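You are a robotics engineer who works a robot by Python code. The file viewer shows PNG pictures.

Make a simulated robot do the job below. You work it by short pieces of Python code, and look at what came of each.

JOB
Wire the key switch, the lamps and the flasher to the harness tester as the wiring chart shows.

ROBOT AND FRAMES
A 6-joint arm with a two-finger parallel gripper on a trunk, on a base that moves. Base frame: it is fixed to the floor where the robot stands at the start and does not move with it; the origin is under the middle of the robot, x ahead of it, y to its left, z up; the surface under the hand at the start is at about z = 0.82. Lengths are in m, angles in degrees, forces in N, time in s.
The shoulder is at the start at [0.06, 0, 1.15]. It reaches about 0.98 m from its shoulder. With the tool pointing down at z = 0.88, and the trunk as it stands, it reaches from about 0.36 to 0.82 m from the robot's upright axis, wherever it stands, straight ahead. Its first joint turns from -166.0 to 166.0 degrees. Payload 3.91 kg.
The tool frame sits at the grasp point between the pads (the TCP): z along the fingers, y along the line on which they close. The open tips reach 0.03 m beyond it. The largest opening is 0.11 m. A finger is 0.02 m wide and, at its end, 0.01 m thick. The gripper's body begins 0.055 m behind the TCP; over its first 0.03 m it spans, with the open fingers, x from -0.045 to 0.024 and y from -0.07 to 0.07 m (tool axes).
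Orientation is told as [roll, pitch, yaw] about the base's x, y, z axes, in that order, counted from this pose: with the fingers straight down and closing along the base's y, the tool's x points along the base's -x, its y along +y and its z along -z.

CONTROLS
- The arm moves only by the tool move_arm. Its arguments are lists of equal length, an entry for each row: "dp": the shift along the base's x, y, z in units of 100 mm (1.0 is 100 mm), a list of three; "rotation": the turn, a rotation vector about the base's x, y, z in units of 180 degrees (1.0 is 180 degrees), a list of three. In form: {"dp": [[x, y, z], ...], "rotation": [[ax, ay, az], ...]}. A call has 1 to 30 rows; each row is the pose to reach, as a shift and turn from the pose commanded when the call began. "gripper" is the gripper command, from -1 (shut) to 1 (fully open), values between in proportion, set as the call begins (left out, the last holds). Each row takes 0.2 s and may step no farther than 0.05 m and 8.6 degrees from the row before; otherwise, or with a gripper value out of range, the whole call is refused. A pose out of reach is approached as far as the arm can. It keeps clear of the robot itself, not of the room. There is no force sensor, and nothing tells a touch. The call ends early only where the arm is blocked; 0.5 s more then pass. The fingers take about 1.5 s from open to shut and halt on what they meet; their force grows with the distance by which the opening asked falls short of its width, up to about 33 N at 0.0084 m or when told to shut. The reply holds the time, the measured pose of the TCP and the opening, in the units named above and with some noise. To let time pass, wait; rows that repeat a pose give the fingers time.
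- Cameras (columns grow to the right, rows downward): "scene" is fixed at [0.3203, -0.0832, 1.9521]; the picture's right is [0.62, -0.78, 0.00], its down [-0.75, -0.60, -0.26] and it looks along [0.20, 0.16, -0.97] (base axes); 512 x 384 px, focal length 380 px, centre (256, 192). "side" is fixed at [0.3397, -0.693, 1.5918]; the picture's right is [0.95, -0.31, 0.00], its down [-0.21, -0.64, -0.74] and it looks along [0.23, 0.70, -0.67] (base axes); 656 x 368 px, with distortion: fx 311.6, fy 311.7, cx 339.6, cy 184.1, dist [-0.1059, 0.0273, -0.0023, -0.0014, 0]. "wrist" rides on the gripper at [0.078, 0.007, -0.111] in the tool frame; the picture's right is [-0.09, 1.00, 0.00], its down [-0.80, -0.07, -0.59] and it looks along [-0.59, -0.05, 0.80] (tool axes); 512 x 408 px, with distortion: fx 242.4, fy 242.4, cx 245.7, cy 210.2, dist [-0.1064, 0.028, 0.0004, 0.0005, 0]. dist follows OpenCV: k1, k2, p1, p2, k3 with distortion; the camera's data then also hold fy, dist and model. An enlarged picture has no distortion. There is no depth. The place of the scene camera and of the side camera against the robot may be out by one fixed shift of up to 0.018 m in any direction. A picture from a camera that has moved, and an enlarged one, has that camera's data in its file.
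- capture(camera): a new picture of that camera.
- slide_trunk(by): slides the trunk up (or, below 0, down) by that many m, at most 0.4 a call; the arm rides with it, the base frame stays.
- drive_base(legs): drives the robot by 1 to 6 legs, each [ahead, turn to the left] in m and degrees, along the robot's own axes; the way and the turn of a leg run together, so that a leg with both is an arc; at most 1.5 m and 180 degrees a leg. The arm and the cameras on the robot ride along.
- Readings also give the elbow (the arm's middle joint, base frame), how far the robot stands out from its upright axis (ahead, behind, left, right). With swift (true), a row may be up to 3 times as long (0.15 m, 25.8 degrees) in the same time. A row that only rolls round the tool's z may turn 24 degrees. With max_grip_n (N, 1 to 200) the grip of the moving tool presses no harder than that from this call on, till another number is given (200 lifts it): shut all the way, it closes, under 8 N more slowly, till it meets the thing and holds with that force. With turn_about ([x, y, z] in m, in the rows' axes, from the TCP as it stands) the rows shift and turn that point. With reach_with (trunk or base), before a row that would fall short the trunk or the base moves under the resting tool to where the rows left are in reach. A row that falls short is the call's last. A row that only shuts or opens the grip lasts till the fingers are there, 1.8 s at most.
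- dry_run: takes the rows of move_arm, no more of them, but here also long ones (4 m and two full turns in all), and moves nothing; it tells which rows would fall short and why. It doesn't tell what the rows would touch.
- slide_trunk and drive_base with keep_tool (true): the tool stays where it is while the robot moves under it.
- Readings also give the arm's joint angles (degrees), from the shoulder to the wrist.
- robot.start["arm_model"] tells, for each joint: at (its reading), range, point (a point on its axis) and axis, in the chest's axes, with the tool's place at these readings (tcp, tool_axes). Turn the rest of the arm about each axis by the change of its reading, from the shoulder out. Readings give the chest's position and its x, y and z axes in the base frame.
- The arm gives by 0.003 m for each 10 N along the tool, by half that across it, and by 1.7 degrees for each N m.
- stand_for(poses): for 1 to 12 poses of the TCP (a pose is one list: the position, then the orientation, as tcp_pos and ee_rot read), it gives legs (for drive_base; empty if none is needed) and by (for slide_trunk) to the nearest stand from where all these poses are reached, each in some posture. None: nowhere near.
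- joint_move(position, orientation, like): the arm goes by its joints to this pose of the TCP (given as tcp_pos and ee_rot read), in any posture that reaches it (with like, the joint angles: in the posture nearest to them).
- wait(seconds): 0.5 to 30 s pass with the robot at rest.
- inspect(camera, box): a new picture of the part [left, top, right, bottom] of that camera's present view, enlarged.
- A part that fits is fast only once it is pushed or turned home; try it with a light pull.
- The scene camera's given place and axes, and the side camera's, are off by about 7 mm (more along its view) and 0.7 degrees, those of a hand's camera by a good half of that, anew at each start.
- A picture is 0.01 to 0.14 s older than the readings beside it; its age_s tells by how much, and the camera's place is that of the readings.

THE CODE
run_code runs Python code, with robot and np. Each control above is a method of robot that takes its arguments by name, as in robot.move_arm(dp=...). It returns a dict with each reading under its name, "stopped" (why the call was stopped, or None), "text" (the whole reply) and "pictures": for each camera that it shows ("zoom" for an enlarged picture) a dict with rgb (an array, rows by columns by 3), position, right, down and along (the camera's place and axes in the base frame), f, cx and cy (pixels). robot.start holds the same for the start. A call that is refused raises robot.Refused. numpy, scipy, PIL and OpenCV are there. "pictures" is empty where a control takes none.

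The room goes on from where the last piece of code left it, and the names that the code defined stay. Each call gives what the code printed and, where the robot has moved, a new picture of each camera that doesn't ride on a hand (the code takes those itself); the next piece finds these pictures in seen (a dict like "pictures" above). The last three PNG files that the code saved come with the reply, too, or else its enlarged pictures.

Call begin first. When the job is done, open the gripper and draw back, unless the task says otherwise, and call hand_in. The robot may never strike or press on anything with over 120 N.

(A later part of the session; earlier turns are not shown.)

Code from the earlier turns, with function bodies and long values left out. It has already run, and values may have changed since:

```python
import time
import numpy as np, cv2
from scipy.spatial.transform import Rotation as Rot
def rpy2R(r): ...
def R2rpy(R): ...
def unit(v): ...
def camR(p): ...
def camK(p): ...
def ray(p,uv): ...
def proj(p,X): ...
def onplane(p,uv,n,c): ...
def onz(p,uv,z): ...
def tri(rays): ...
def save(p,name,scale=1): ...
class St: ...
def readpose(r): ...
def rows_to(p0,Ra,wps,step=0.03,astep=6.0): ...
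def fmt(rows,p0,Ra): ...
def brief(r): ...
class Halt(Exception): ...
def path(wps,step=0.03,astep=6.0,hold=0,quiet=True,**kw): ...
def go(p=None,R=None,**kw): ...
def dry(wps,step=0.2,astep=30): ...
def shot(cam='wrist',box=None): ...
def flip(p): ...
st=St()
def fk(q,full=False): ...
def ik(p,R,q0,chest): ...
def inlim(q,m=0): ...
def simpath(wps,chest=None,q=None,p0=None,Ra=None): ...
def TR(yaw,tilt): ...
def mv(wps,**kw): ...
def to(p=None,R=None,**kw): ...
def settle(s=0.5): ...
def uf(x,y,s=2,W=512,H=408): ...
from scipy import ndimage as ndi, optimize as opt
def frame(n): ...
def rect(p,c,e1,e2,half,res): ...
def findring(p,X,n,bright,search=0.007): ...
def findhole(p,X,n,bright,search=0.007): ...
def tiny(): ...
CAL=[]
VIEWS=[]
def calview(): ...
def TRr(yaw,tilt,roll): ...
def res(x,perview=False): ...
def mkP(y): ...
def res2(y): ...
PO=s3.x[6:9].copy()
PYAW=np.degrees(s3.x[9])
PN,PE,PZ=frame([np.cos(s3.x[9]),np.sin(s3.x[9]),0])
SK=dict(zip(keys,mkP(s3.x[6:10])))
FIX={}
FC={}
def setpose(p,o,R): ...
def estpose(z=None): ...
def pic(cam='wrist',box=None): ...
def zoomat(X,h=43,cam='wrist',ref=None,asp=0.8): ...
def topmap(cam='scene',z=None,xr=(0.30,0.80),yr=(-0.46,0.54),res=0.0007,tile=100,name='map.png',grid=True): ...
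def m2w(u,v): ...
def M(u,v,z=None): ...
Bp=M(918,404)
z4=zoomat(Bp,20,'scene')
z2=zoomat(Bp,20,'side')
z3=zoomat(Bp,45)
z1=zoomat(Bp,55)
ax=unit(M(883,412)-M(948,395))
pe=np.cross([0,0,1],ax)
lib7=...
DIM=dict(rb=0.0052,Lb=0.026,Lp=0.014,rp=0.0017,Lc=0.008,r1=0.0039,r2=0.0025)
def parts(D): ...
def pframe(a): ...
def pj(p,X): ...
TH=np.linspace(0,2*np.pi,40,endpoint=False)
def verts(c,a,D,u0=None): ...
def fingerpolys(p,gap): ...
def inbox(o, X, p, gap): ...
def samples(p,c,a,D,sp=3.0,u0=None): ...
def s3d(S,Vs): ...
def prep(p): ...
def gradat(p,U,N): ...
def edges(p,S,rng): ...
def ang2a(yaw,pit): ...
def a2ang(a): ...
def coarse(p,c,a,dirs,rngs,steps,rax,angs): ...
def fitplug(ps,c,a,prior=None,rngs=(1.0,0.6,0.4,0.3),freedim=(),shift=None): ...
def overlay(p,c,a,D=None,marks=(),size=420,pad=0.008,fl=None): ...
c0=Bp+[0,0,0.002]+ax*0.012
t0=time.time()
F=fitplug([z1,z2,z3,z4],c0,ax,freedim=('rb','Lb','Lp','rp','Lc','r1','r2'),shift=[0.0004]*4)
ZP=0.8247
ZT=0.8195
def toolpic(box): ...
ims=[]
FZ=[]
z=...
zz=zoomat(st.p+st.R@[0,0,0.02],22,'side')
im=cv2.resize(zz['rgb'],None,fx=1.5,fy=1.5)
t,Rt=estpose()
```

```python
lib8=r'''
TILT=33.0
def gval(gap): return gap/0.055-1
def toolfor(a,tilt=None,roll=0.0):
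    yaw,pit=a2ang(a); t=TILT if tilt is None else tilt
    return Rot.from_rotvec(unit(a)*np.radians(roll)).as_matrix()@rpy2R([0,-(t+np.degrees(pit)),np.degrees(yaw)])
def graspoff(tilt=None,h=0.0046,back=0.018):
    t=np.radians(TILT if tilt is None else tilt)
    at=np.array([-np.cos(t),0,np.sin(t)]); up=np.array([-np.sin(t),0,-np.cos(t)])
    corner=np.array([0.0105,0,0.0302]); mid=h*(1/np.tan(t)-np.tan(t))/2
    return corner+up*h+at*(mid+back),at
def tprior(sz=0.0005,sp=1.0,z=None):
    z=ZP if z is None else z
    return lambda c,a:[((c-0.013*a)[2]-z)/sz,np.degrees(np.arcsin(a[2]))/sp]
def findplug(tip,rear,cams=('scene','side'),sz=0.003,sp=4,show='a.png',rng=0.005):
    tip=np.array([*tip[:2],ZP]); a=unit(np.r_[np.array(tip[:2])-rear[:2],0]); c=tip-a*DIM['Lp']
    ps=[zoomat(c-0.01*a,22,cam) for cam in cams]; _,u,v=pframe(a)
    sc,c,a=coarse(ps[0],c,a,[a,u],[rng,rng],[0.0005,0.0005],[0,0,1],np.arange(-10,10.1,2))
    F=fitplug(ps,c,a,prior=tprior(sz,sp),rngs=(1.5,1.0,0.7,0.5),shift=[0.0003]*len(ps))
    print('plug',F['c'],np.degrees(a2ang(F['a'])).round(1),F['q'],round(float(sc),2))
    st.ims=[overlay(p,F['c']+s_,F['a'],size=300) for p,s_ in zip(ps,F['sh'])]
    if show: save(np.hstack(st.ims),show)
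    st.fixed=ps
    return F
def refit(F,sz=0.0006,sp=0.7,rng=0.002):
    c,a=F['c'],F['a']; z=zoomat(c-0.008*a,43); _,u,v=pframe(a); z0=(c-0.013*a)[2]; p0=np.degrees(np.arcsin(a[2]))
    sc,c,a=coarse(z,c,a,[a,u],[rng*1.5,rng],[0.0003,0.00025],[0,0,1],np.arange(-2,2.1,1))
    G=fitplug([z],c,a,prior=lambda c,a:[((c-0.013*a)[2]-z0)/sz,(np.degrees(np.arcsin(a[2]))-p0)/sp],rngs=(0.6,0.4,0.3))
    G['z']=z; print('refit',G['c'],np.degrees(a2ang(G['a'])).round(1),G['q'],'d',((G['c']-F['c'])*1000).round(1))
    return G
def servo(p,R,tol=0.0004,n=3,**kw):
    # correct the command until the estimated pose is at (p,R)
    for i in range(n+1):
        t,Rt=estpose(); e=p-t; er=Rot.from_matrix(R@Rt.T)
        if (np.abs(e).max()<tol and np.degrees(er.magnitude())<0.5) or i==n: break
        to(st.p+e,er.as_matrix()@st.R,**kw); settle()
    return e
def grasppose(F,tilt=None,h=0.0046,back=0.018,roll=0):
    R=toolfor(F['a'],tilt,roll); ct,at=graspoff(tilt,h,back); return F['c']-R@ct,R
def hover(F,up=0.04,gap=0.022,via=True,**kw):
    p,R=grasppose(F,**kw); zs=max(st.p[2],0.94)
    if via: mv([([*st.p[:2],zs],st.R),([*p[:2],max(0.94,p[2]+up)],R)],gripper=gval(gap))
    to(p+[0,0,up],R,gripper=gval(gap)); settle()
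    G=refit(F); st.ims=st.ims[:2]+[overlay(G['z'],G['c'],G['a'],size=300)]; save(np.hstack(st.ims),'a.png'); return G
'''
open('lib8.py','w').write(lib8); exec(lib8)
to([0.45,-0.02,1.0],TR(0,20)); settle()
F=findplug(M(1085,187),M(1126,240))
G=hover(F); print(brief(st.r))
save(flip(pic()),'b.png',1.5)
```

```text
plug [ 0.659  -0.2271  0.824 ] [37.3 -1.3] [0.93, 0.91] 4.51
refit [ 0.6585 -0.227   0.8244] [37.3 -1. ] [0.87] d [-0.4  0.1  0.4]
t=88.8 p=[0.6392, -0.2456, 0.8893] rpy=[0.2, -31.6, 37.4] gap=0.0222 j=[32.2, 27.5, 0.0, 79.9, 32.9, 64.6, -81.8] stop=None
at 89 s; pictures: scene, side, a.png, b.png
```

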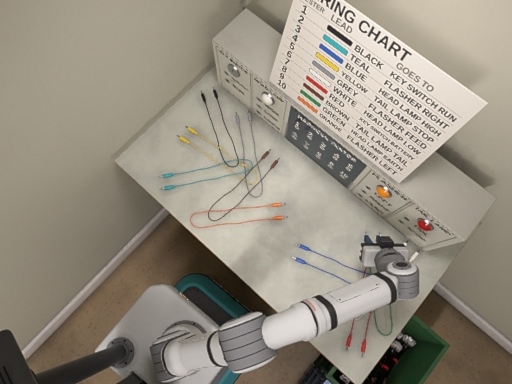

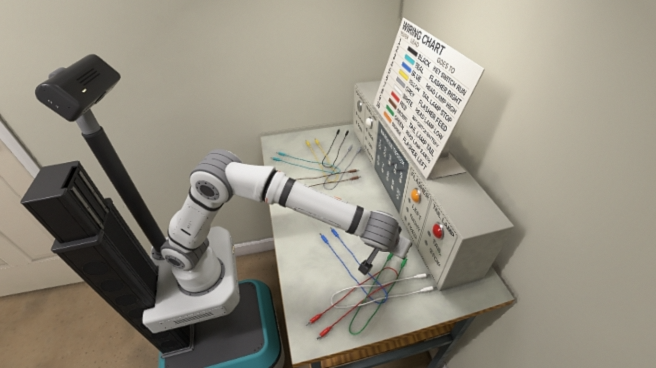

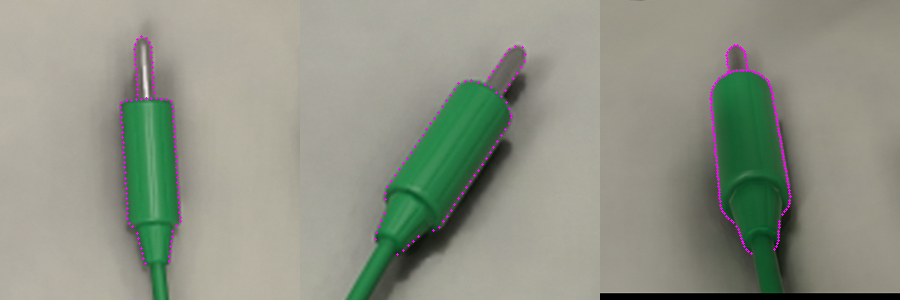

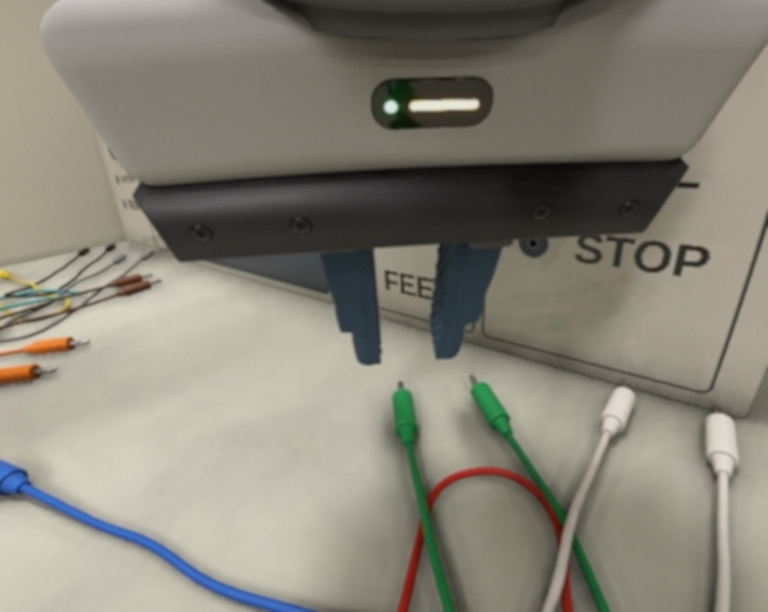

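```python
Sx=pic('scene')
print('wall foot',onz(Sx,(168,213),0),onz(Sx,(28,358),0),onz(Sx,(163,209),0.09))
lib9=r'''
def _box(xs,ys,zs,n=4): return np.array([[x,y,z] for x in np.linspace(*xs,n) for y in np.linspace(*ys,2*n+1) for z in np.linspace(*zs,n)])
HP=np.vstack([_box((-0.026,0.026),(-0.07,0.07),(-0.11,-0.055)),_box((-0.05,-0.024),(-0.028,0.028),(-0.125,-0.075),3)])
HS=[((0,0,-0.14),0.048),((0,0,-0.205),0.06),((0.092,0.01,-0.128),0.03)]
LAMPS=[PO+PE*(h-0.035)+PZ*0.132 for h in (0.364,0.234,-0.166,-0.296)]
def clear(p,R):
    X=np.vstack([HP,[s for s,r in HS]])@R.T+p; rad=np.r_[np.zeros(len(HP)),[r for s,r in HS]]
    n=-(X-PO)@PN; h=(X-PO)@PE
    dp=np.hypot(np.maximum(n,0),np.maximum(np.maximum(h-0.41,-0.415-h),0))+np.minimum(n,0)-rad
    dl=min((np.linalg.norm(X-L,axis=1)-0.024-rad).min() for L in LAMPS)
    dt=(X[:,2]-ZT-rad).min(); dw=(WALL-h-rad).min()
    return np.array([dp.min(),dl,dt,dw])
def mv(wps,minclear=0.006,**kw):
    ok,Q=simpath(wps)
    if not ok or Q[:,5].min()<4:
        print('SIM FAIL',ok,Q.round(0)); raise Halt()
    cl=np.array([clear(p,R) for p,R in rows_to(st.p,st.R,wps,0.01,3)]); c0=clear(st.p,st.R)
    if (cl.min(0)<np.minimum(minclear,c0-0.0005)).any():
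        print('CLEAR FAIL panel,lamp,table,wall',cl.min(0),cl.argmin(0),len(cl)); raise Halt()
    return path(wps,**kw)
def totool(F,z=None):
    t,R=(z['tcp'],z['R']) if z is not None else estpose(); return R.T@(F['c']-t),R.T@F['a']
def inhand(show=True,rng=0.0015,sd=0.0007,sa=1.5,ref=None):
    ct,at=st.plug if ref is None else ref; w=pic(); t,R=w['tcp'],w['R']
    z=zoomat(t+R@(ct-0.008*at),43,ref=w); t,R=z['tcp'],z['R']; c=t+R@ct; a=R@at
    los=unit(c-z['position']); y=R[:,1]; v=unit(np.cross(los,y))
    sc,c1,a1=coarse(z,c,a,[y,v],[0.0008,rng],[0.0002,0.0002],y,np.arange(-4,4.1,1))
    F=fitplug([z],c1,a1,prior=lambda cc,aa:[((cc-0.015*aa)-(c-0.015*a))@los/sd,np.degrees((aa-a)@np.cross(y,a))/(sa*3),np.degrees((aa-a)@y)/sa],rngs=(0.5,0.35,0.25))
    n=totool(F,z); dpit=np.degrees(np.arctan2(n[1][2],-n[1][0])); print('inhand c',(n[0]*1000).round(2),'tilt %.1f yaw %.1f'%(dpit,np.degrees(np.arcsin(n[1][1]))),F['q'],'d',((n[0]-ct)*1000).round(2))
    st.plug=n; st.ih=overlay(z,F['c'],F['a'],size=400,pad=0.006); st.ihz=z
    if show: save(st.ih,'b.png')
    return F
def descend(G,**kw):
    p,R=grasppose(G,**kw)
    t,Rt=estpose(); off=st.p-t
    to(p+off+[0,0,0.008],R@(Rt.T@st.R),step=0.02); settle()
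    t,Rt=estpose(); G2=refit(G,rng=0.001); p,R=grasppose(G2,**kw)
    to(st.p+(p-t)+[0,0,0.0003],R@(Rt.T@st.R),step=0.005); settle()
    t,Rt=estpose(); e=p-t
    if abs(e[2])>0.0005 or np.abs(e).max()>0.001:
        to(st.p+e); settle(); t,Rt=estpose(); e=p-t
    print('at grasp, err',(e*1000).round(1)); return G2
def close(G):
    st.plug=totool(G); st.plug[0][1]=0; a=st.plug[1].copy(); a[1]=0; st.plug=(st.plug[0],unit(a))
    to(gripper=-1,hold=3); settle(); print('gap',st.r['finger_gap'])
'''
open('lib9.py','w').write(lib9); exec(lib9); WALL=0.50
print(clear(st.p,st.R))
G2=descend(G); save(overlay(G2['z'],G2['c'],G2['a']),'a.png')
close(G2)
inhand()
```

```text
wall foot [0.3695 0.5326 0.    ] [-0.5565  0.5801  0.    ] [0.3669 0.5374 0.09  ]
[0.0548 0.0405 0.1021 0.7267]
refit [ 0.6579 -0.2274  0.8246] [37.3 -1.2] [0.92] d [-0.6 -0.5  0.2]
at grasp, err [-0.1  1.  -0.4]
gap 0.0095
inhand c [-9.59  0.06 37.49] tilt 32.7 yaw 0.1 [0.88] d [-0.35  0.06 -0.4 ]
at 94 s; pictures: scene, side, a.png, b.png
```

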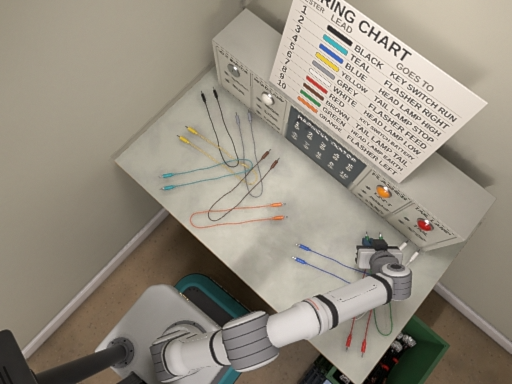

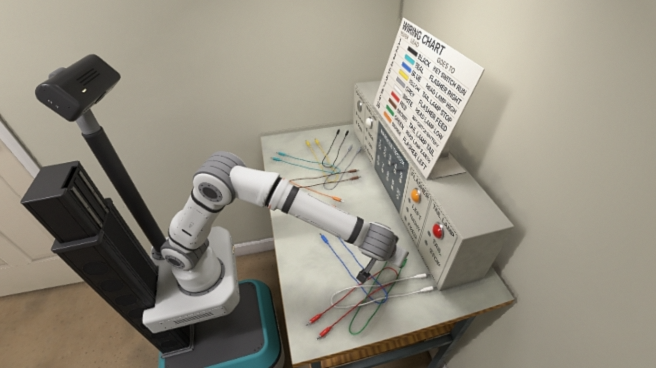

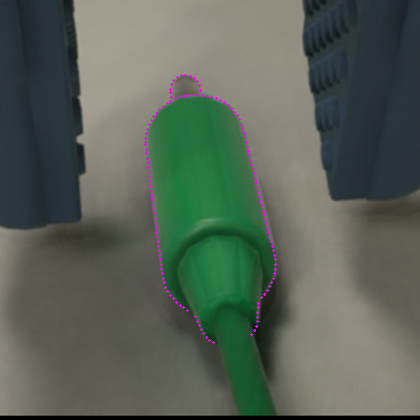

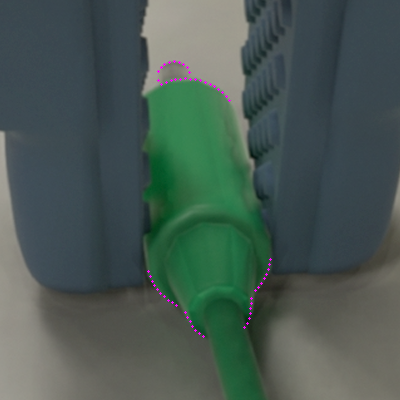

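```python
lib10=r'''
def plugpose(c,yaw,pit=0.0,roll=0.0):
    ct,at=st.plug; a=ang2a(np.radians(yaw),np.radians(pit))
    up=unit(np.cross(at,[0,-1.,0])); up*=np.sign(up@np.array([-0.5,0,-0.8])); Mt=np.c_[at,np.cross(up,at),up]
    _,u,v=pframe(a); Mw=Rot.from_rotvec(a*np.radians(roll)).as_matrix()@np.c_[a,u,v]
    R=Mw@Mt.T; return np.array(c,float)-R@ct,R
def plugnow():
    return st.p+st.R@st.plug[0],st.R@st.plug[1]
def carry(lst,step=0.02,astep=5,**kw):
    mv([plugpose(*w) for w in lst],step=step,astep=astep,**kw); settle(); print(brief(st.r))
def look(cam='side',xr=(0.30,0.80),yr=(-0.46,0.54),name='map.png',res=0.0007): topmap(cam,xr=xr,yr=yr,name=name,res=res,tile=128)
'''
open('lib10.py','w').write(lib10); exec(lib10)
c,a=plugnow()
carry([(c+[0,0,0.02],37),([0.67,-0.17,0.86],60),([0.66,-0.08,0.86],75)])
inhand(show=False)
z=pic('side',[260,170,460,350]); save(z,'a.png',1.6)
```

```text
CLEAR FAIL panel,lamp,table,wall [0.0205 0.0031 0.0722 0.6313] [13 16  0 18] 19
Traceback (most recent call last):
  File "code25", line 16, in <module>
    carry([(c+[0,0,0.02],37),([0.67,-0.17,0.86],60),([0.66,-0.08,0.86],75)])
    ~~~~~^^^^^^^^^^^^^^^^^^^^^^^^^^^^^^^^^^^^^^^^^^^^^^^^^^^^^^^^^^^^^^^^^^^
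Halt
at 94 s; pictures: none, as the robot has not moved
```

```python
carry([(c+[0,0,0.02],37),([0.65,-0.17,0.855],60),([0.635,-0.08,0.855],75)])
inhand(show=False)
z=pic('side',[260,170,460,350]); save(z,'a.png',1.6)
```

```text
t=97.3 p=[0.6282, -0.1074, 0.8799] rpy=[-0.1, -32.5, 75.0] gap=0.0095 j=[21.7, 27.4, 0.0, 81.8, 33.2, 77.3, -106.0] stop=None
inhand c [-9.52 -0.03 37.42] tilt 33.0 yaw -0.1 [0.97] d [ 0.07 -0.08 -0.07]
at 98 s; pictures: scene, side, a.png
```

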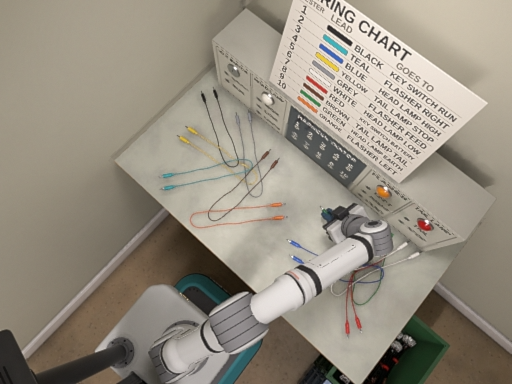

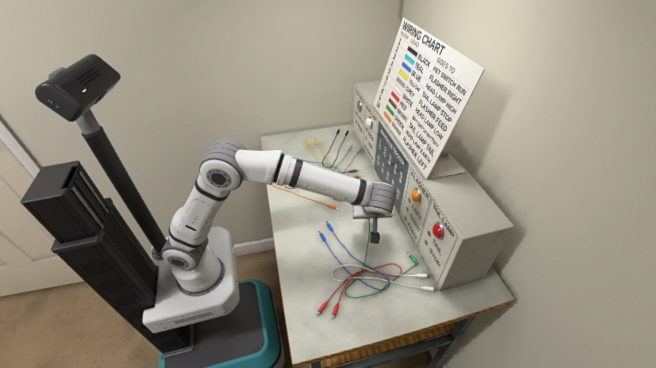

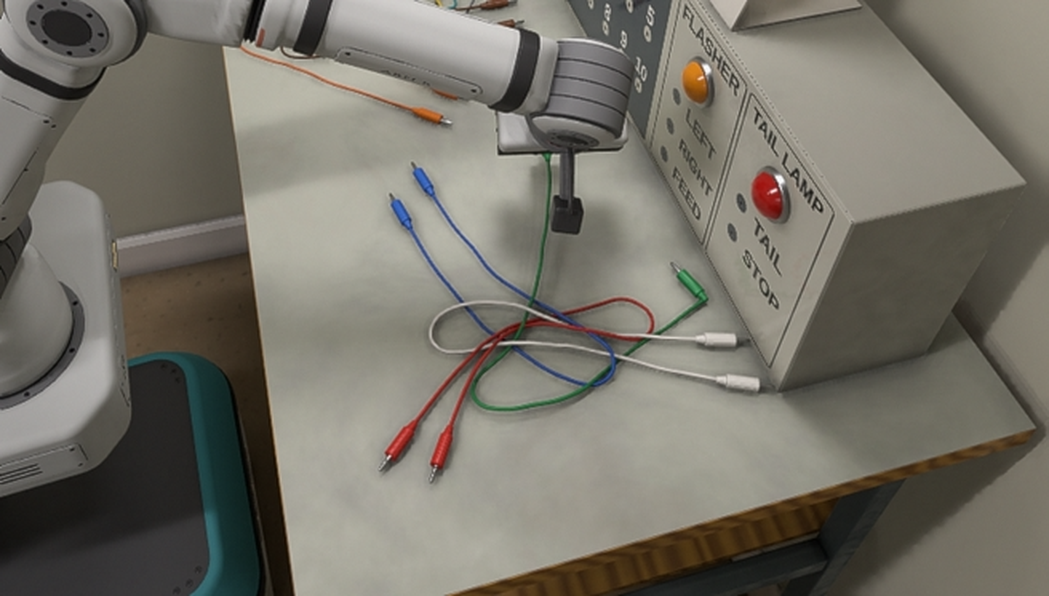

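```python
carry([([0.635,0.07,0.86],80)])
inhand(show=False)
z=pic('side',[260,170,460,350]); save(z,'a.png',1.6)
```

```text
t=102.0 p=[0.6315, 0.0424, 0.8844] rpy=[0.1, -32.7, 80.1] gap=0.0095 j=[7.0, 23.8, 0.0, 86.8, 34.8, 71.2, -99.1] stop=None
inhand c [-9.56 -0.09 37.31] tilt 32.7 yaw -0.2 [0.93] d [-0.04 -0.06 -0.11]
at 102 s; pictures: scene, side, a.png
```

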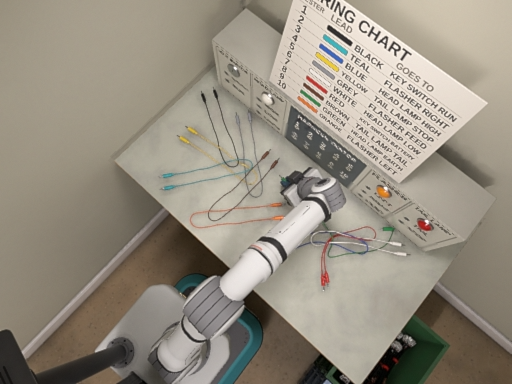

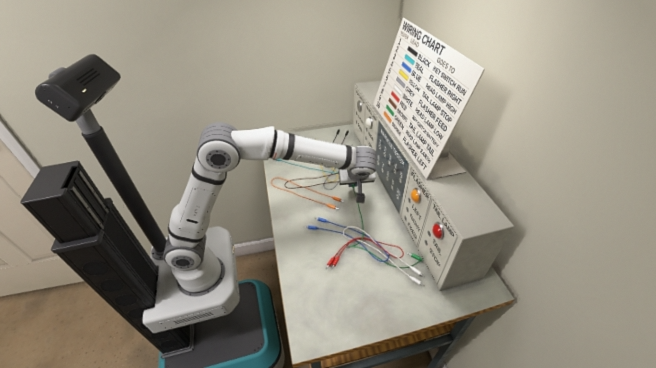

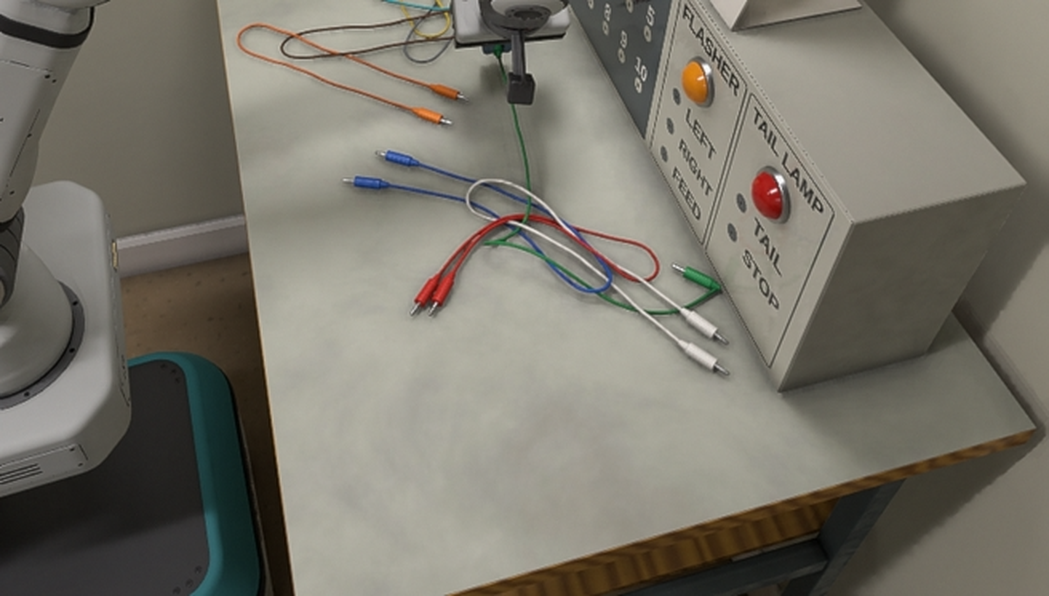

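```python
topmap('side',xr=(0.42,0.76),yr=(-0.40,0.02),res=0.00035,tile=86,name='a.png')
z=pic('side',[320,205,420,280]); save(z,'b.png',1.8)
z=pic('scene',[300,205,420,300]); save(z,'c.png',2)
```

```text
at 102 s; pictures: a.png, b.png, c.png
```

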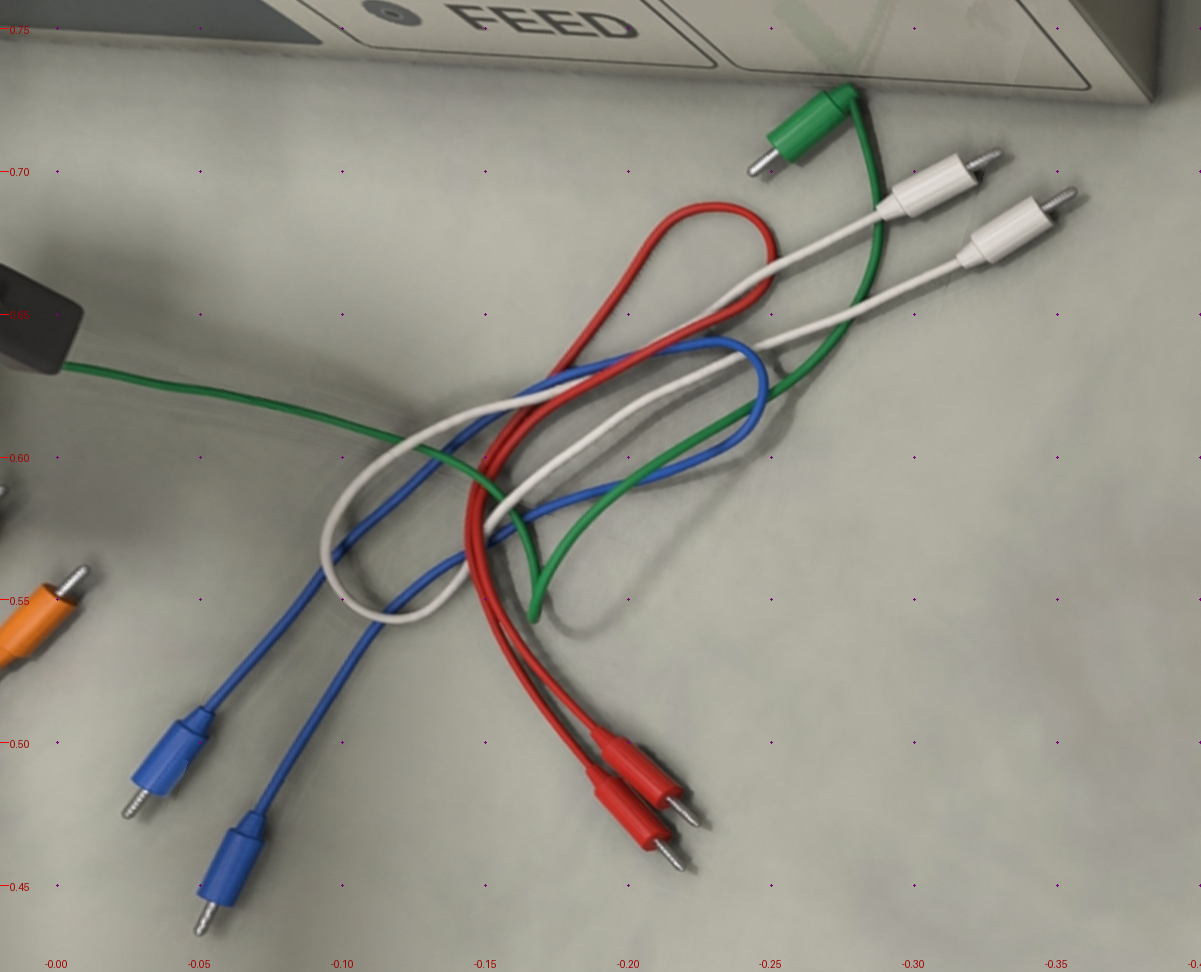

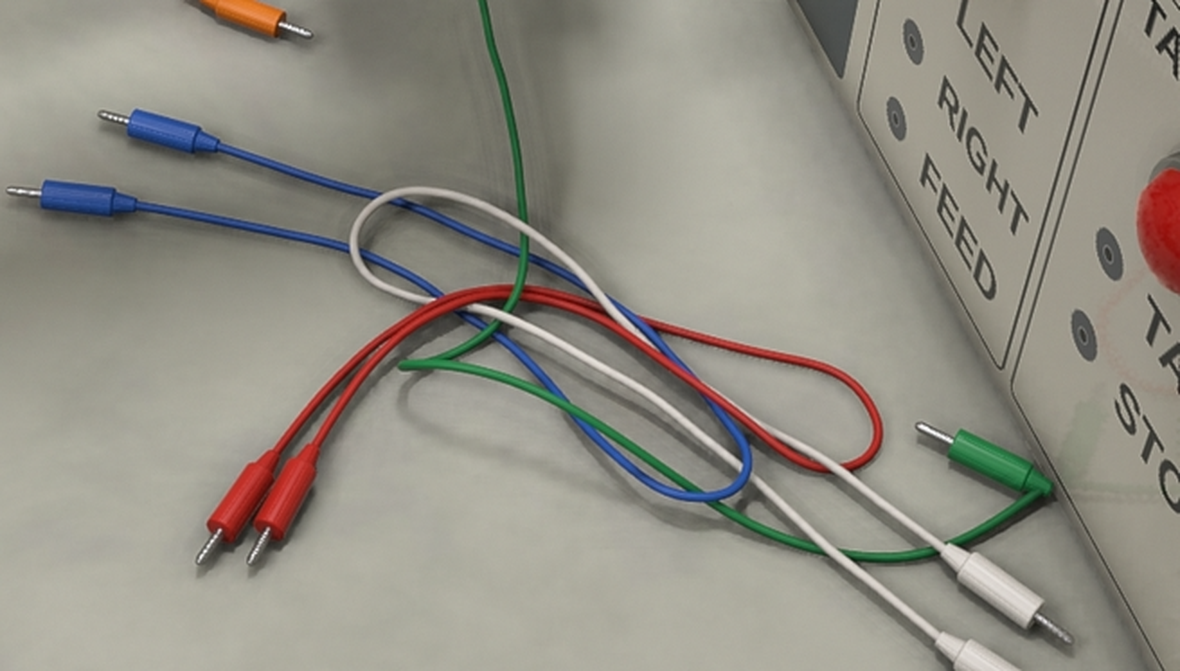

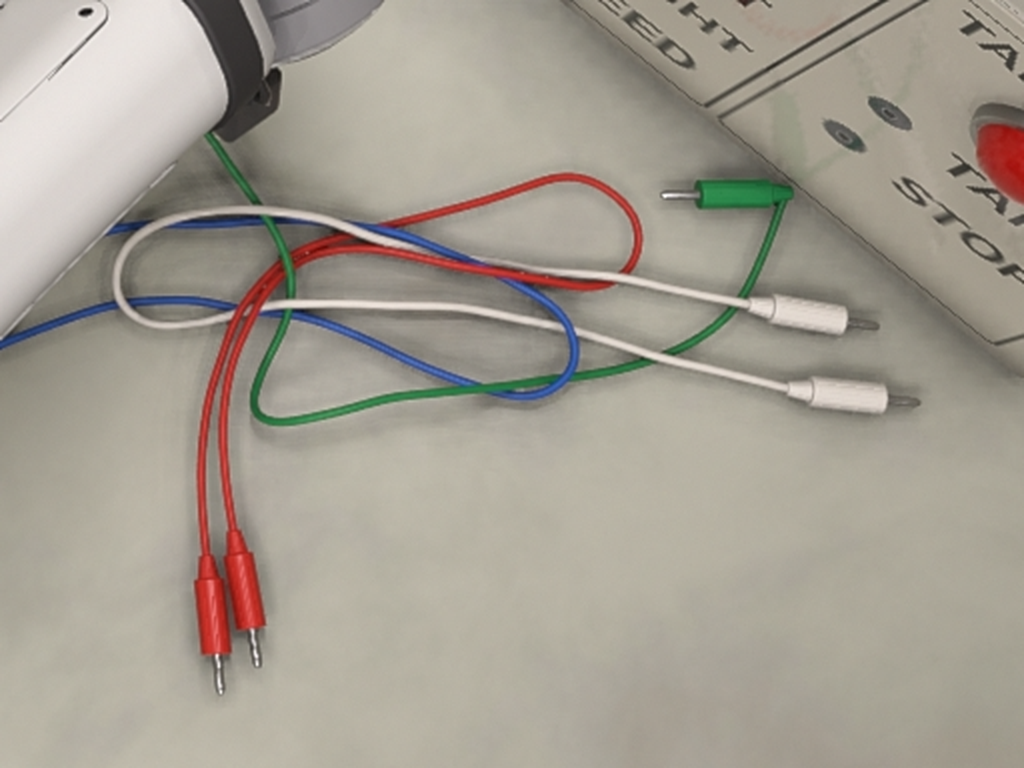

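```python
lib11=r'''
def pre(k,d,dh=0.0,dz=0.0): return SK[k]-PN*(d+DIM['Lp'])+PE*dh+PZ*dz
def plugmask(z,c,a,grow=2):
    m=np.zeros(z['rgb'].shape[:2],np.uint8)
    for V in verts(c,a,DIM): cv2.fillConvexPoly(m,cv2.convexHull(np.round(pj(z,V)).astype(np.int32)),255)
    return cv2.dilate(m,np.ones((2*grow+1,2*grow+1),np.uint8))
def seesocket(z,k,c=None,a=None,rng=0.0015):
    prep(z); X0=SK[k]; br=k.isdigit(); g=cv2.GaussianBlur(z['rgb'].astype(np.float32).mean(2),(0,0),0.8); g=np.log(g+10)
    pm=plugmask(z,c,a) if c is not None else np.zeros(g.shape,np.uint8)
    th=np.linspace(0,2*np.pi,120,endpoint=False); D=np.cos(th)[:,None]*PE+np.sin(th)[:,None]*PZ
    def val(X,img):
        U=pj(z,X.reshape(-1,3)); return ndi.map_coordinates(img,[U[:,1],U[:,0]],order=1,mode='nearest').reshape(X.shape[:-1])
    def vis(X):
        f=X.reshape(-1,3); return ((val(f,pm)==0)&~inbox(z['position'],f,z,z['gap'])).reshape(X.shape[:-1])
    circ=[(0.0022,1.0,np.zeros(3)),(0.00805,-1.0 if br else 1.0,ROFF[k])]
    G=np.stack(np.meshgrid(np.arange(-rng,rng+1e-9,0.0001),np.arange(-rng,rng+1e-9,0.0001)),-1).reshape(-1,2); GX=G[:,:1]*PE+G[:,1:]*PZ
    sc=np.zeros(len(G)); cnt=np.zeros(len(G))
    for r,sg,o in circ:
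        A=X0+o+GX[:,None]+D[None,::2]*(r+0.0002); B=X0+o+GX[:,None]+D[None,::2]*(r-0.0002); v=vis(A)&vis(B)
        sc+=(np.clip(sg*(val(A,g)-val(B,g)),-0.1,0.35)*v).sum(1); cnt+=v.sum(1)
    sc=sc/(cnt+6); x=G[sc.argmax()].copy()
    for it in range(2):
        pts=[];rs=np.arange(-0.0004,0.00041,0.00002)
        for ci,(r,sg,o) in enumerate(circ):
            P=X0+o+x[0]*PE+x[1]*PZ+D[:,None]*(r+rs)[None,:,None]; ok=vis(P[:,[0,-1]]).all(1); dv=sg*np.gradient(val(P,g),axis=1); i=dv.argmax(1); ok&=(i>0)&(i<len(rs)-1)&(dv.max(1)>0.004)
            for t,ii in zip(th[ok],i[ok]): pts.append((x[0]+np.cos(t)*(r+rs[ii]),x[1]+np.sin(t)*(r+rs[ii]),r,ci))
        pts=np.array(pts)
        if len(pts)<8: return None
        s=opt.least_squares(lambda y:(np.hypot(pts[:,0]-y[0],pts[:,1]-y[1])-pts[:,2])*1e4,x,loss='cauchy',x_scale=1e-4); x=s.x
    good=np.abs(s.fun)<1.5
    return dict(X=X0+x[0]*PE+x[1]*PZ,d=x,n=(int((good&(pts[:,3]==0)).sum()),int((good&(pts[:,3]==1)).sum())),pts=np.array([X0+circ[int(p[3])][2]+p[0]*PE+p[1]*PZ for p in pts[good]]))
def align(k,show=True,fit=True):
    if fit: F=inhand(show=False); z=st.ihz; c,a=F['c'],F['a']
    else:
        w=pic(); z=zoomat(SK[k],43,ref=w); c=z['tcp']+z['R']@st.plug[0]; a=z['R']@st.plug[1]
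    S=seesocket(z,k,c,a); tip=c+a*DIM['Lp']; X=SK[k] if S is None else S['X']
    e=np.array([(X-tip)@PN,(X-tip)@PE,(X-tip)@PZ]); yaw,pit=np.degrees(a2ang(a))
    print('align',k,'dist %.2f  need h %.2f z %.2f mm; yaw err %.1f pitch %.1f'%(*(e*1000),yaw-PYAW,pit),None if S is None else ((S['d']*1000).round(2),S['n']))
    st.al=overlay(z,c,a,marks=[X] if S is None else np.vstack([[X],S['pts'][::6]]),size=480,pad=0.003)
    if show: save(st.al,'b.png')
    return e,a,S
'''
open('lib11.py','w').write(lib11); exec(lib11)
ROFF={k:-np.mean([c_['off'] for c_ in CAL if c_['k']==k],0) for k in SK}
carry([([0.66,0.03,0.875],35),(pre('9',0.05),PYAW),(pre('9',0.014),PYAW)])
e,a,S=align('9')
z=zoomat(SK['9']-PN*0.02,30,'side'); save(z,'a.png',1.3)
```

```text
t=107.0 p=[0.6912, -0.0178, 0.9031] rpy=[-0.2, -32.6, -3.0] gap=0.0095 j=[1.3, 18.1, 0.0, 92.4, -1.6, 36.9, 2.7] stop=None
inhand c [-9.4   0.06 37.13] tilt 32.4 yaw 0.2 [0.84] d [ 0.16  0.15 -0.18]
align 9 dist 13.46  need h -0.12 z 1.71 mm; yaw err 0.6 pitch 0.2 (array([-0.23, -0.05]), (55, 33))
at 108 s; pictures: scene, side, b.png, a.png
```

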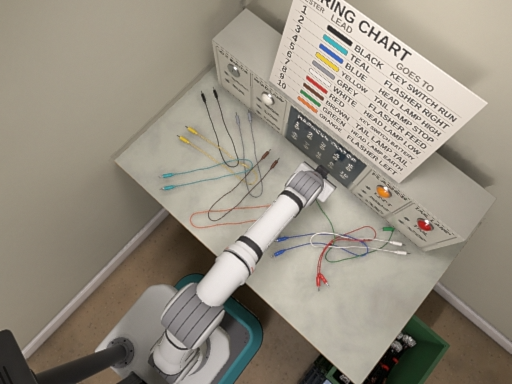

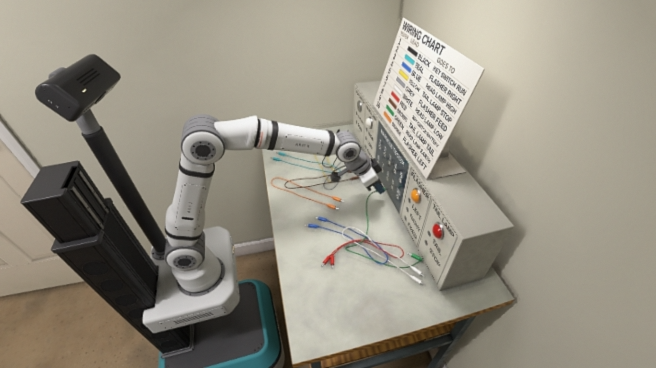

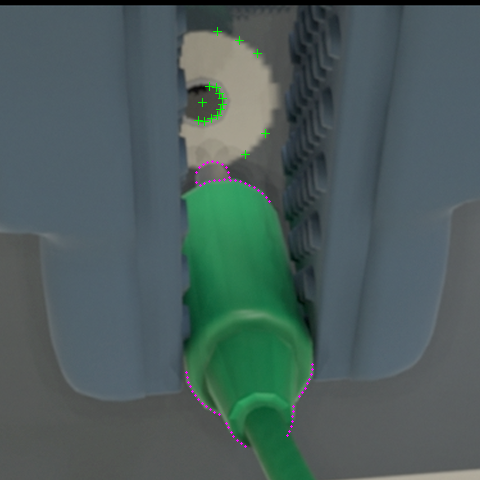

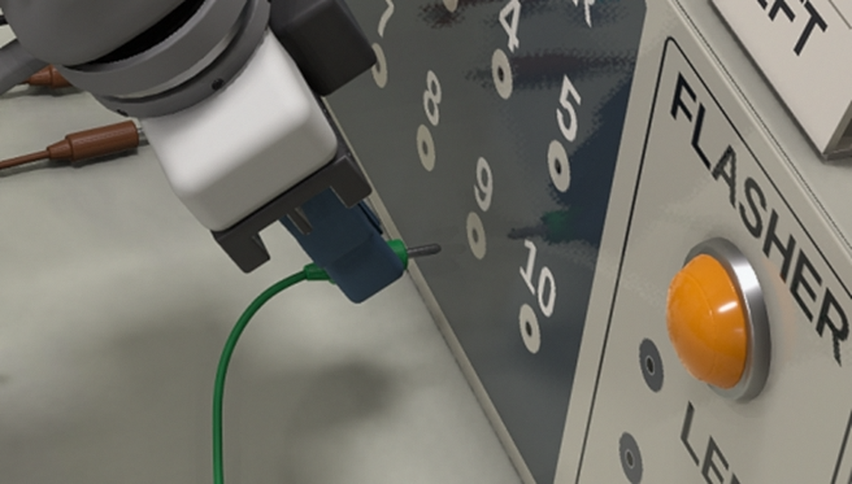

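```python
def nudge(dn=0,dh=0,dz=0,a=None,step=0.005,**kw):
    R=st.R; p=st.p+PN*dn+PE*dh+PZ*dz
    if a is not None:
        dR=Rot.align_vectors([PN],[a])[0].as_matrix(); tip=st.R@(st.plug[0]+st.plug[1]*DIM['Lp']); p=p+tip-dR@tip; R=dR@R
    to(p,R,step=step,**kw); settle()
nudge(e[0]-0.008,e[1],e[2],a); e,a,S=align('9')
nudge(e[0]-0.003,e[1],e[2]); e,a,S=align('9')
z=zoomat(SK['9']-PN*0.01,20,'side'); save(overlay(z,*[z['tcp']*0+estpose()[0]+estpose()[1]@st.plug[0],estpose()[1]@st.plug[1]],marks=[SK['9']],size=500),'a.png')
```

```text
inhand c [-9.26  0.03 37.05] tilt 32.6 yaw 0.1 [0.88] d [ 0.13 -0.03 -0.08]
align 9 dist 8.45  need h 0.29 z -0.05 mm; yaw err -0.0 pitch 0.0 (array([-0.3, -0.3]), (49, 25))
inhand c [-9.16  0.12 36.89] tilt 32.7 yaw 0.3 [0.98] d [ 0.1   0.08 -0.16]
align 9 dist 3.26  need h 0.38 z -0.91 mm; yaw err 0.1 pitch -0.1 (array([ 0.12, -0.58]), (28, 16))
at 112 s; pictures: scene, side, b.png, a.png
```

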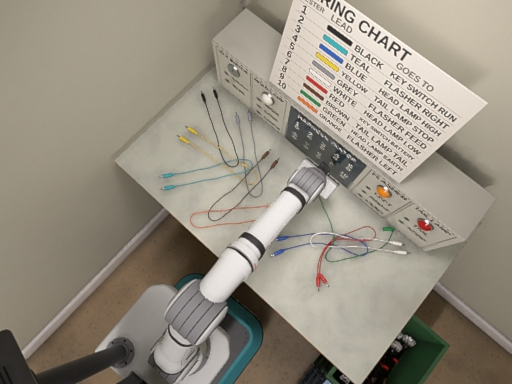

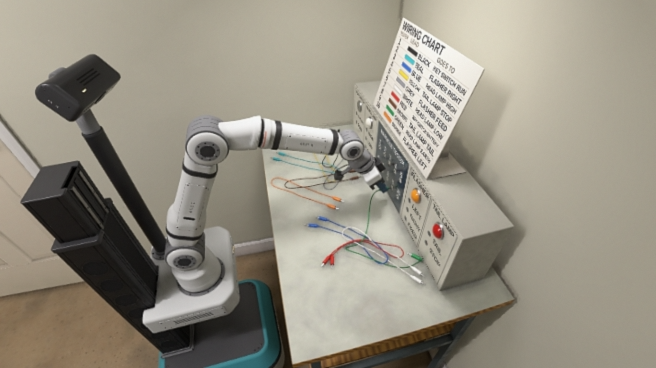

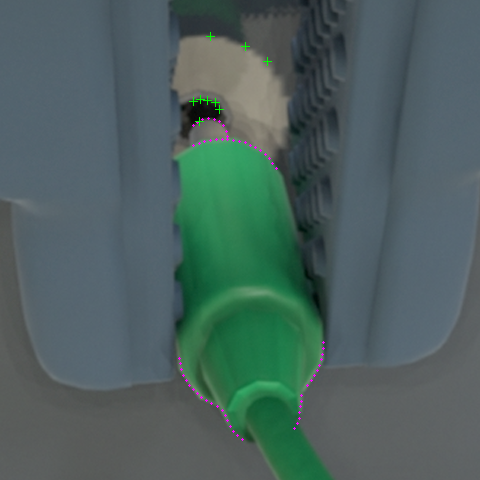

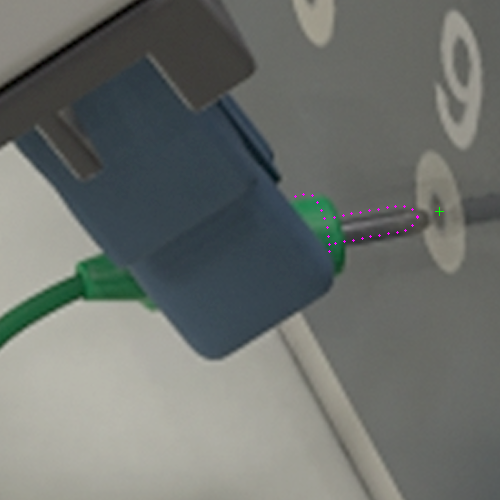

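```python
lib12=r'''
def sidedepth(k,c,a,los,cam='side'):
    z=zoomat(SK[k]-PN*0.012,20,cam); z['tcp'],z['R']=st.ihz['tcp'],st.ihz['R']; prep(z)
    if k not in SOFF[cam]: SOFF[cam][k]=np.zeros(3)
    z['position']=z['position']-SOFF[cam][k]
    S=samples(z,c,a,DIM,sp=1.5)
    if len(S)<25: return None,z
    X=s3d(S,verts(c,a,DIM)); v=unit(np.cross(c-z['position'],los)); ts=np.arange(-0.003,0.00301,0.0001); us=np.arange(-0.0004,0.00041,0.0002)
    sc=np.array([[np.minimum(gradat(z,pj(z,X+los*t+v*u)[None],S[None,:,6:8]),6).mean() for u in us] for t in ts]); i,j=np.unravel_index(sc.argmax(),sc.shape)
    return (ts[i],us[j],sc.max(),sc.max()/np.median(sc),v),z
def align(k,show=True,side=True,sd=0.00015):
    F=inhand(show=False,sd=sd); z=st.ihz; c,a=F['c'],F['a']
    S=seesocket(z,k,c,a); X=SK[k] if S is None else S['X']
    ims=[overlay(z,c,a,marks=[X] if S is None else np.vstack([[X],S['pts'][::6]]),size=400,pad=0.003)]
    c=c+SK[k]-X; los=unit(c+a*0.007-z['position']); msg=''
    if side:
        D,zs=sidedepth(k,c,a,los)
        if D is not None:
            msg='side t %.1f u %.1f sc %.1f x%.1f'%(D[0]*1000,D[1]*1000,D[2],D[3])
            if D[2]>2.0 and D[3]>1.5 and abs(D[0])<0.0027:
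                c=c+los*D[0]; st.plug=(st.plug[0]+z['R'].T@los*D[0]*0.7,st.plug[1]); msg+=' used'
        ims.append(overlay(zs,c,a,marks=[SK[k]],size=400,pad=0.003) if D is not None else cv2.resize(zs['rgb'],(500,400)))
    tip=c+a*DIM['Lp']; e=np.array([(SK[k]-tip)@PN,(SK[k]-tip)@PE,(SK[k]-tip)@PZ]); yaw,pit=np.degrees(a2ang(a))
    print('align',k,'dist %.2f  need h %.2f z %.2f mm; yaw err %.1f pitch %.1f'%(*(e*1000),yaw-PYAW,pit),None if S is None else ((S['d']*1000).round(2),S['n']),msg)
    st.al=np.hstack(ims)
    if show: save(st.al,'b.png')
    return e,a,S
'''
open('lib12.py','w').write(lib12); exec(lib12)
# local correction of the side camera from the earlier socket sightings
SOFF={'side':{},'scene':{}}
for k,d,sc,fr in FIX['side'][1]:
    o,R=FC['side']; dw=R@d; X=o+dw*((SK[k]+ROFF[k]*0-o)@PN)/(dw@PN); SOFF['side'][k]=np.zeros(3); print(k,((X-SK[k])*1000).round(2),end='; ')
print()
w=pic('side')
for k in ['10','5','4','LEFT','FEED','TAIL','3']:
    z=zoomat(SK[k],20,'side',ref=w); Xh,sc,fr,rad,Xc=findhole(z,SK[k],PN,k.isdigit()); print(k,((Xh-SK[k])*1000).round(2),((Xc-SK[k])*1000).round(2),z['f'])
e,a,S=align('9')
```

```text
1 [ 0.    0.08 -0.04]; 2 [0.01 0.09 0.02]; 3 [-0.   -0.02  0.08]; 4 [-0.   -0.02  0.03]; 5 [-0.   -0.06 -0.04]; 6 [ 0.01  0.09 -0.11]; 7 [ 0.    0.07 -0.03]; 8 [-0.   -0.02 -0.02]; 9 [-0.   -0.05  0.12]; 10 [-0.   -0.06 -0.  ]; HIGH [-0.   -0.03  0.06]; LOW [-0.   -0.02 -0.26]; EARTH [0.   0.07 0.04]; LEFT [-0.   -0.05  0.14]; RIGHT [-0.   -0.07 -0.01]; FEED [-0.   -0.08  0.05]; TAIL [ 0.    0.07 -0.1 ]; STOP [ 0.    0.06 -0.02]; BATT [-0.01 -0.25  0.12]; RUN [ 0.01  0.25 -0.05]; 
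10 [ 0.02  0.36 -0.4 ] [-0.01 -0.24  0.29] 3609.4
5 [ 0.02  0.4  -0.44] [-0.01 -0.23  0.2 ] 3609.4
4 [ 0.02  0.42 -0.53] [-0.03 -0.43  0.23] 3609.4
LEFT [ 0.01  0.15 -0.38] [-0.02 -0.35  0.2 ] 3588.7
FEED [ 0.01  0.19 -0.29] [-0.02 -0.32  0.31] 3568.4
TAIL [ 0.02  0.37 -0.62] [-0.   -0.07 -0.01] 3518.4
3 [ 0.03  0.48 -0.48] [-0.02 -0.28  0.13] 3609.4
inhand c [-9.16  0.12 36.88] tilt 32.7 yaw 0.2 [0.98] d [ 0.01  0.   -0.01]
align 9 dist 1.38  need h 0.50 z -0.01 mm; yaw err 0.1 pitch -0.1 (array([ 0.11, -0.57]), (27, 14)) side t 2.1 u 0.2 sc 4.5 x2.0 used
at 112 s; pictures: b.png
```

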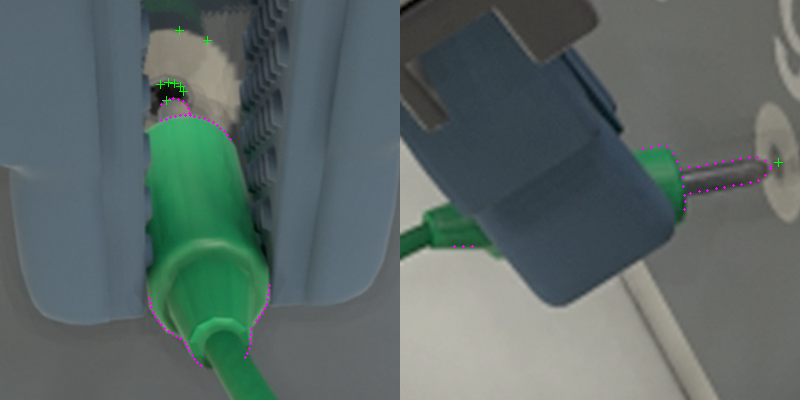

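```python
for k in SK: SOFF['side'][k]=PE*0.00035-PZ*0.00045
e,a,S=align('9',show=False)
nudge(0,e[1],e[2]); e,a,S=align('9',show=False)
nudge(e[0]+0.006,e[1]*0.5,e[2]*0.5,step=0.003); print(brief(st.r)); e,a,S=align('9')
```

```text
inhand c [-9.88 -0.   38.06] tilt 32.1 yaw 0.2 [0.9] d [ 0.05 -0.04 -0.06]
align 9 dist 1.30  need h 0.48 z -0.14 mm; yaw err 0.1 pitch 0.4 (array([ 0.04, -0.62]), (29, 15)) side t 0.8 u 0.2 sc 4.6 x1.7 used
inhand c [-10.17  -0.04  38.51] tilt 32.0 yaw 0.2 [0.86] d [ 0.01 -0.   -0.03]
align 9 dist 1.28  need h 0.46 z -0.16 mm; yaw err 0.1 pitch 0.6 (array([ 0.02, -0.61]), (26, 15)) side t 0.3 u 0.2 sc 4.7 x1.7 used
t=113.8 p=[0.7077, -0.0178, 0.906] rpy=[-0.1, -32.4, -3.6] gap=0.0095 j=[1.1, 20.5, 0.0, 88.3, -2.3, 38.9, 3.8] stop=None
inhand c [-10.36  -0.06  38.53] tilt 31.3 yaw 0.2 [0.79] d [-0.09 -0.01 -0.16]
align 9 dist -4.92  need h -0.01 z -0.66 mm; yaw err -0.1 pitch 0.9 (array([-0.07,  0.03]), (0, 18)) side t 0.9 u 0.0 sc 3.9 x1.5
at 114 s; pictures: scene, side, b.png
```

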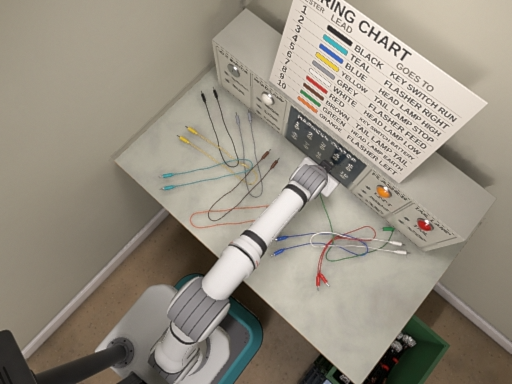

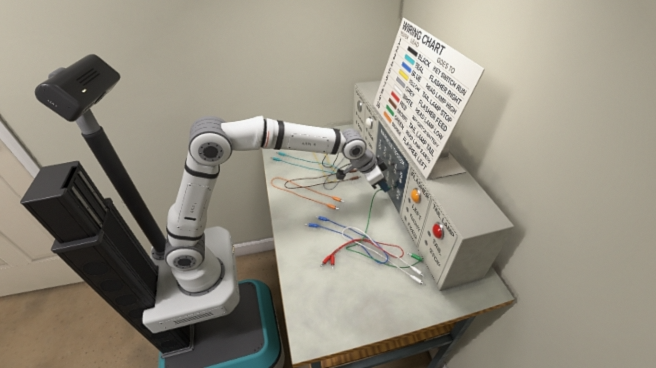

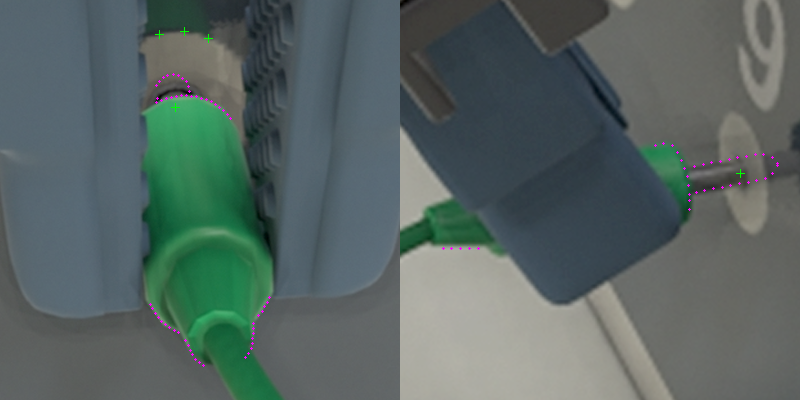

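```python
def depth():
    t,R=estpose(); c=t+R@st.plug[0]; return (SK['9']-c)@PN*1000, (st.p-t)@PN*1000
print(depth())
nudge(0.009,0,-0.0003,step=0.003); print(brief(st.r),depth())
z1=zoomat(SK['9']-PN*0.012,20,'side')
nudge(0.0025,0,0,step=0.003); print(brief(st.r),depth())
z2=zoomat(SK['9']-PN*0.012,20,'side'); 
z3=zoomat(SK['9']-PN*0.02,43)
save(np.hstack([cv2.resize(x,(600,480)) for x in [z1['rgb'],z2['rgb'],flip(z3)]]),'a.png')
```

```text
(np.float64(9.208397027001482), np.float64(0.4054844869429594))
t=115.4 p=[0.7134, -0.0183, 0.9067] rpy=[-0.3, -32.0, -3.5] gap=0.0095 j=[1.1, 21.6, 0.0, 86.7, -2.2, 39.9, 3.8] stop=None (np.float64(4.011393810608925), np.float64(4.057216073951184))
t=116.4 p=[0.7165, -0.0171, 0.9067] rpy=[-0.1, -31.9, -3.5] gap=0.0095 j=[1.1, 22.1, 0.0, 85.9, -2.4, 40.2, 3.9] stop=None (np.float64(0.48244392437431344), np.float64(3.0278257407628524))
at 116 s; pictures: scene, side, a.png
```

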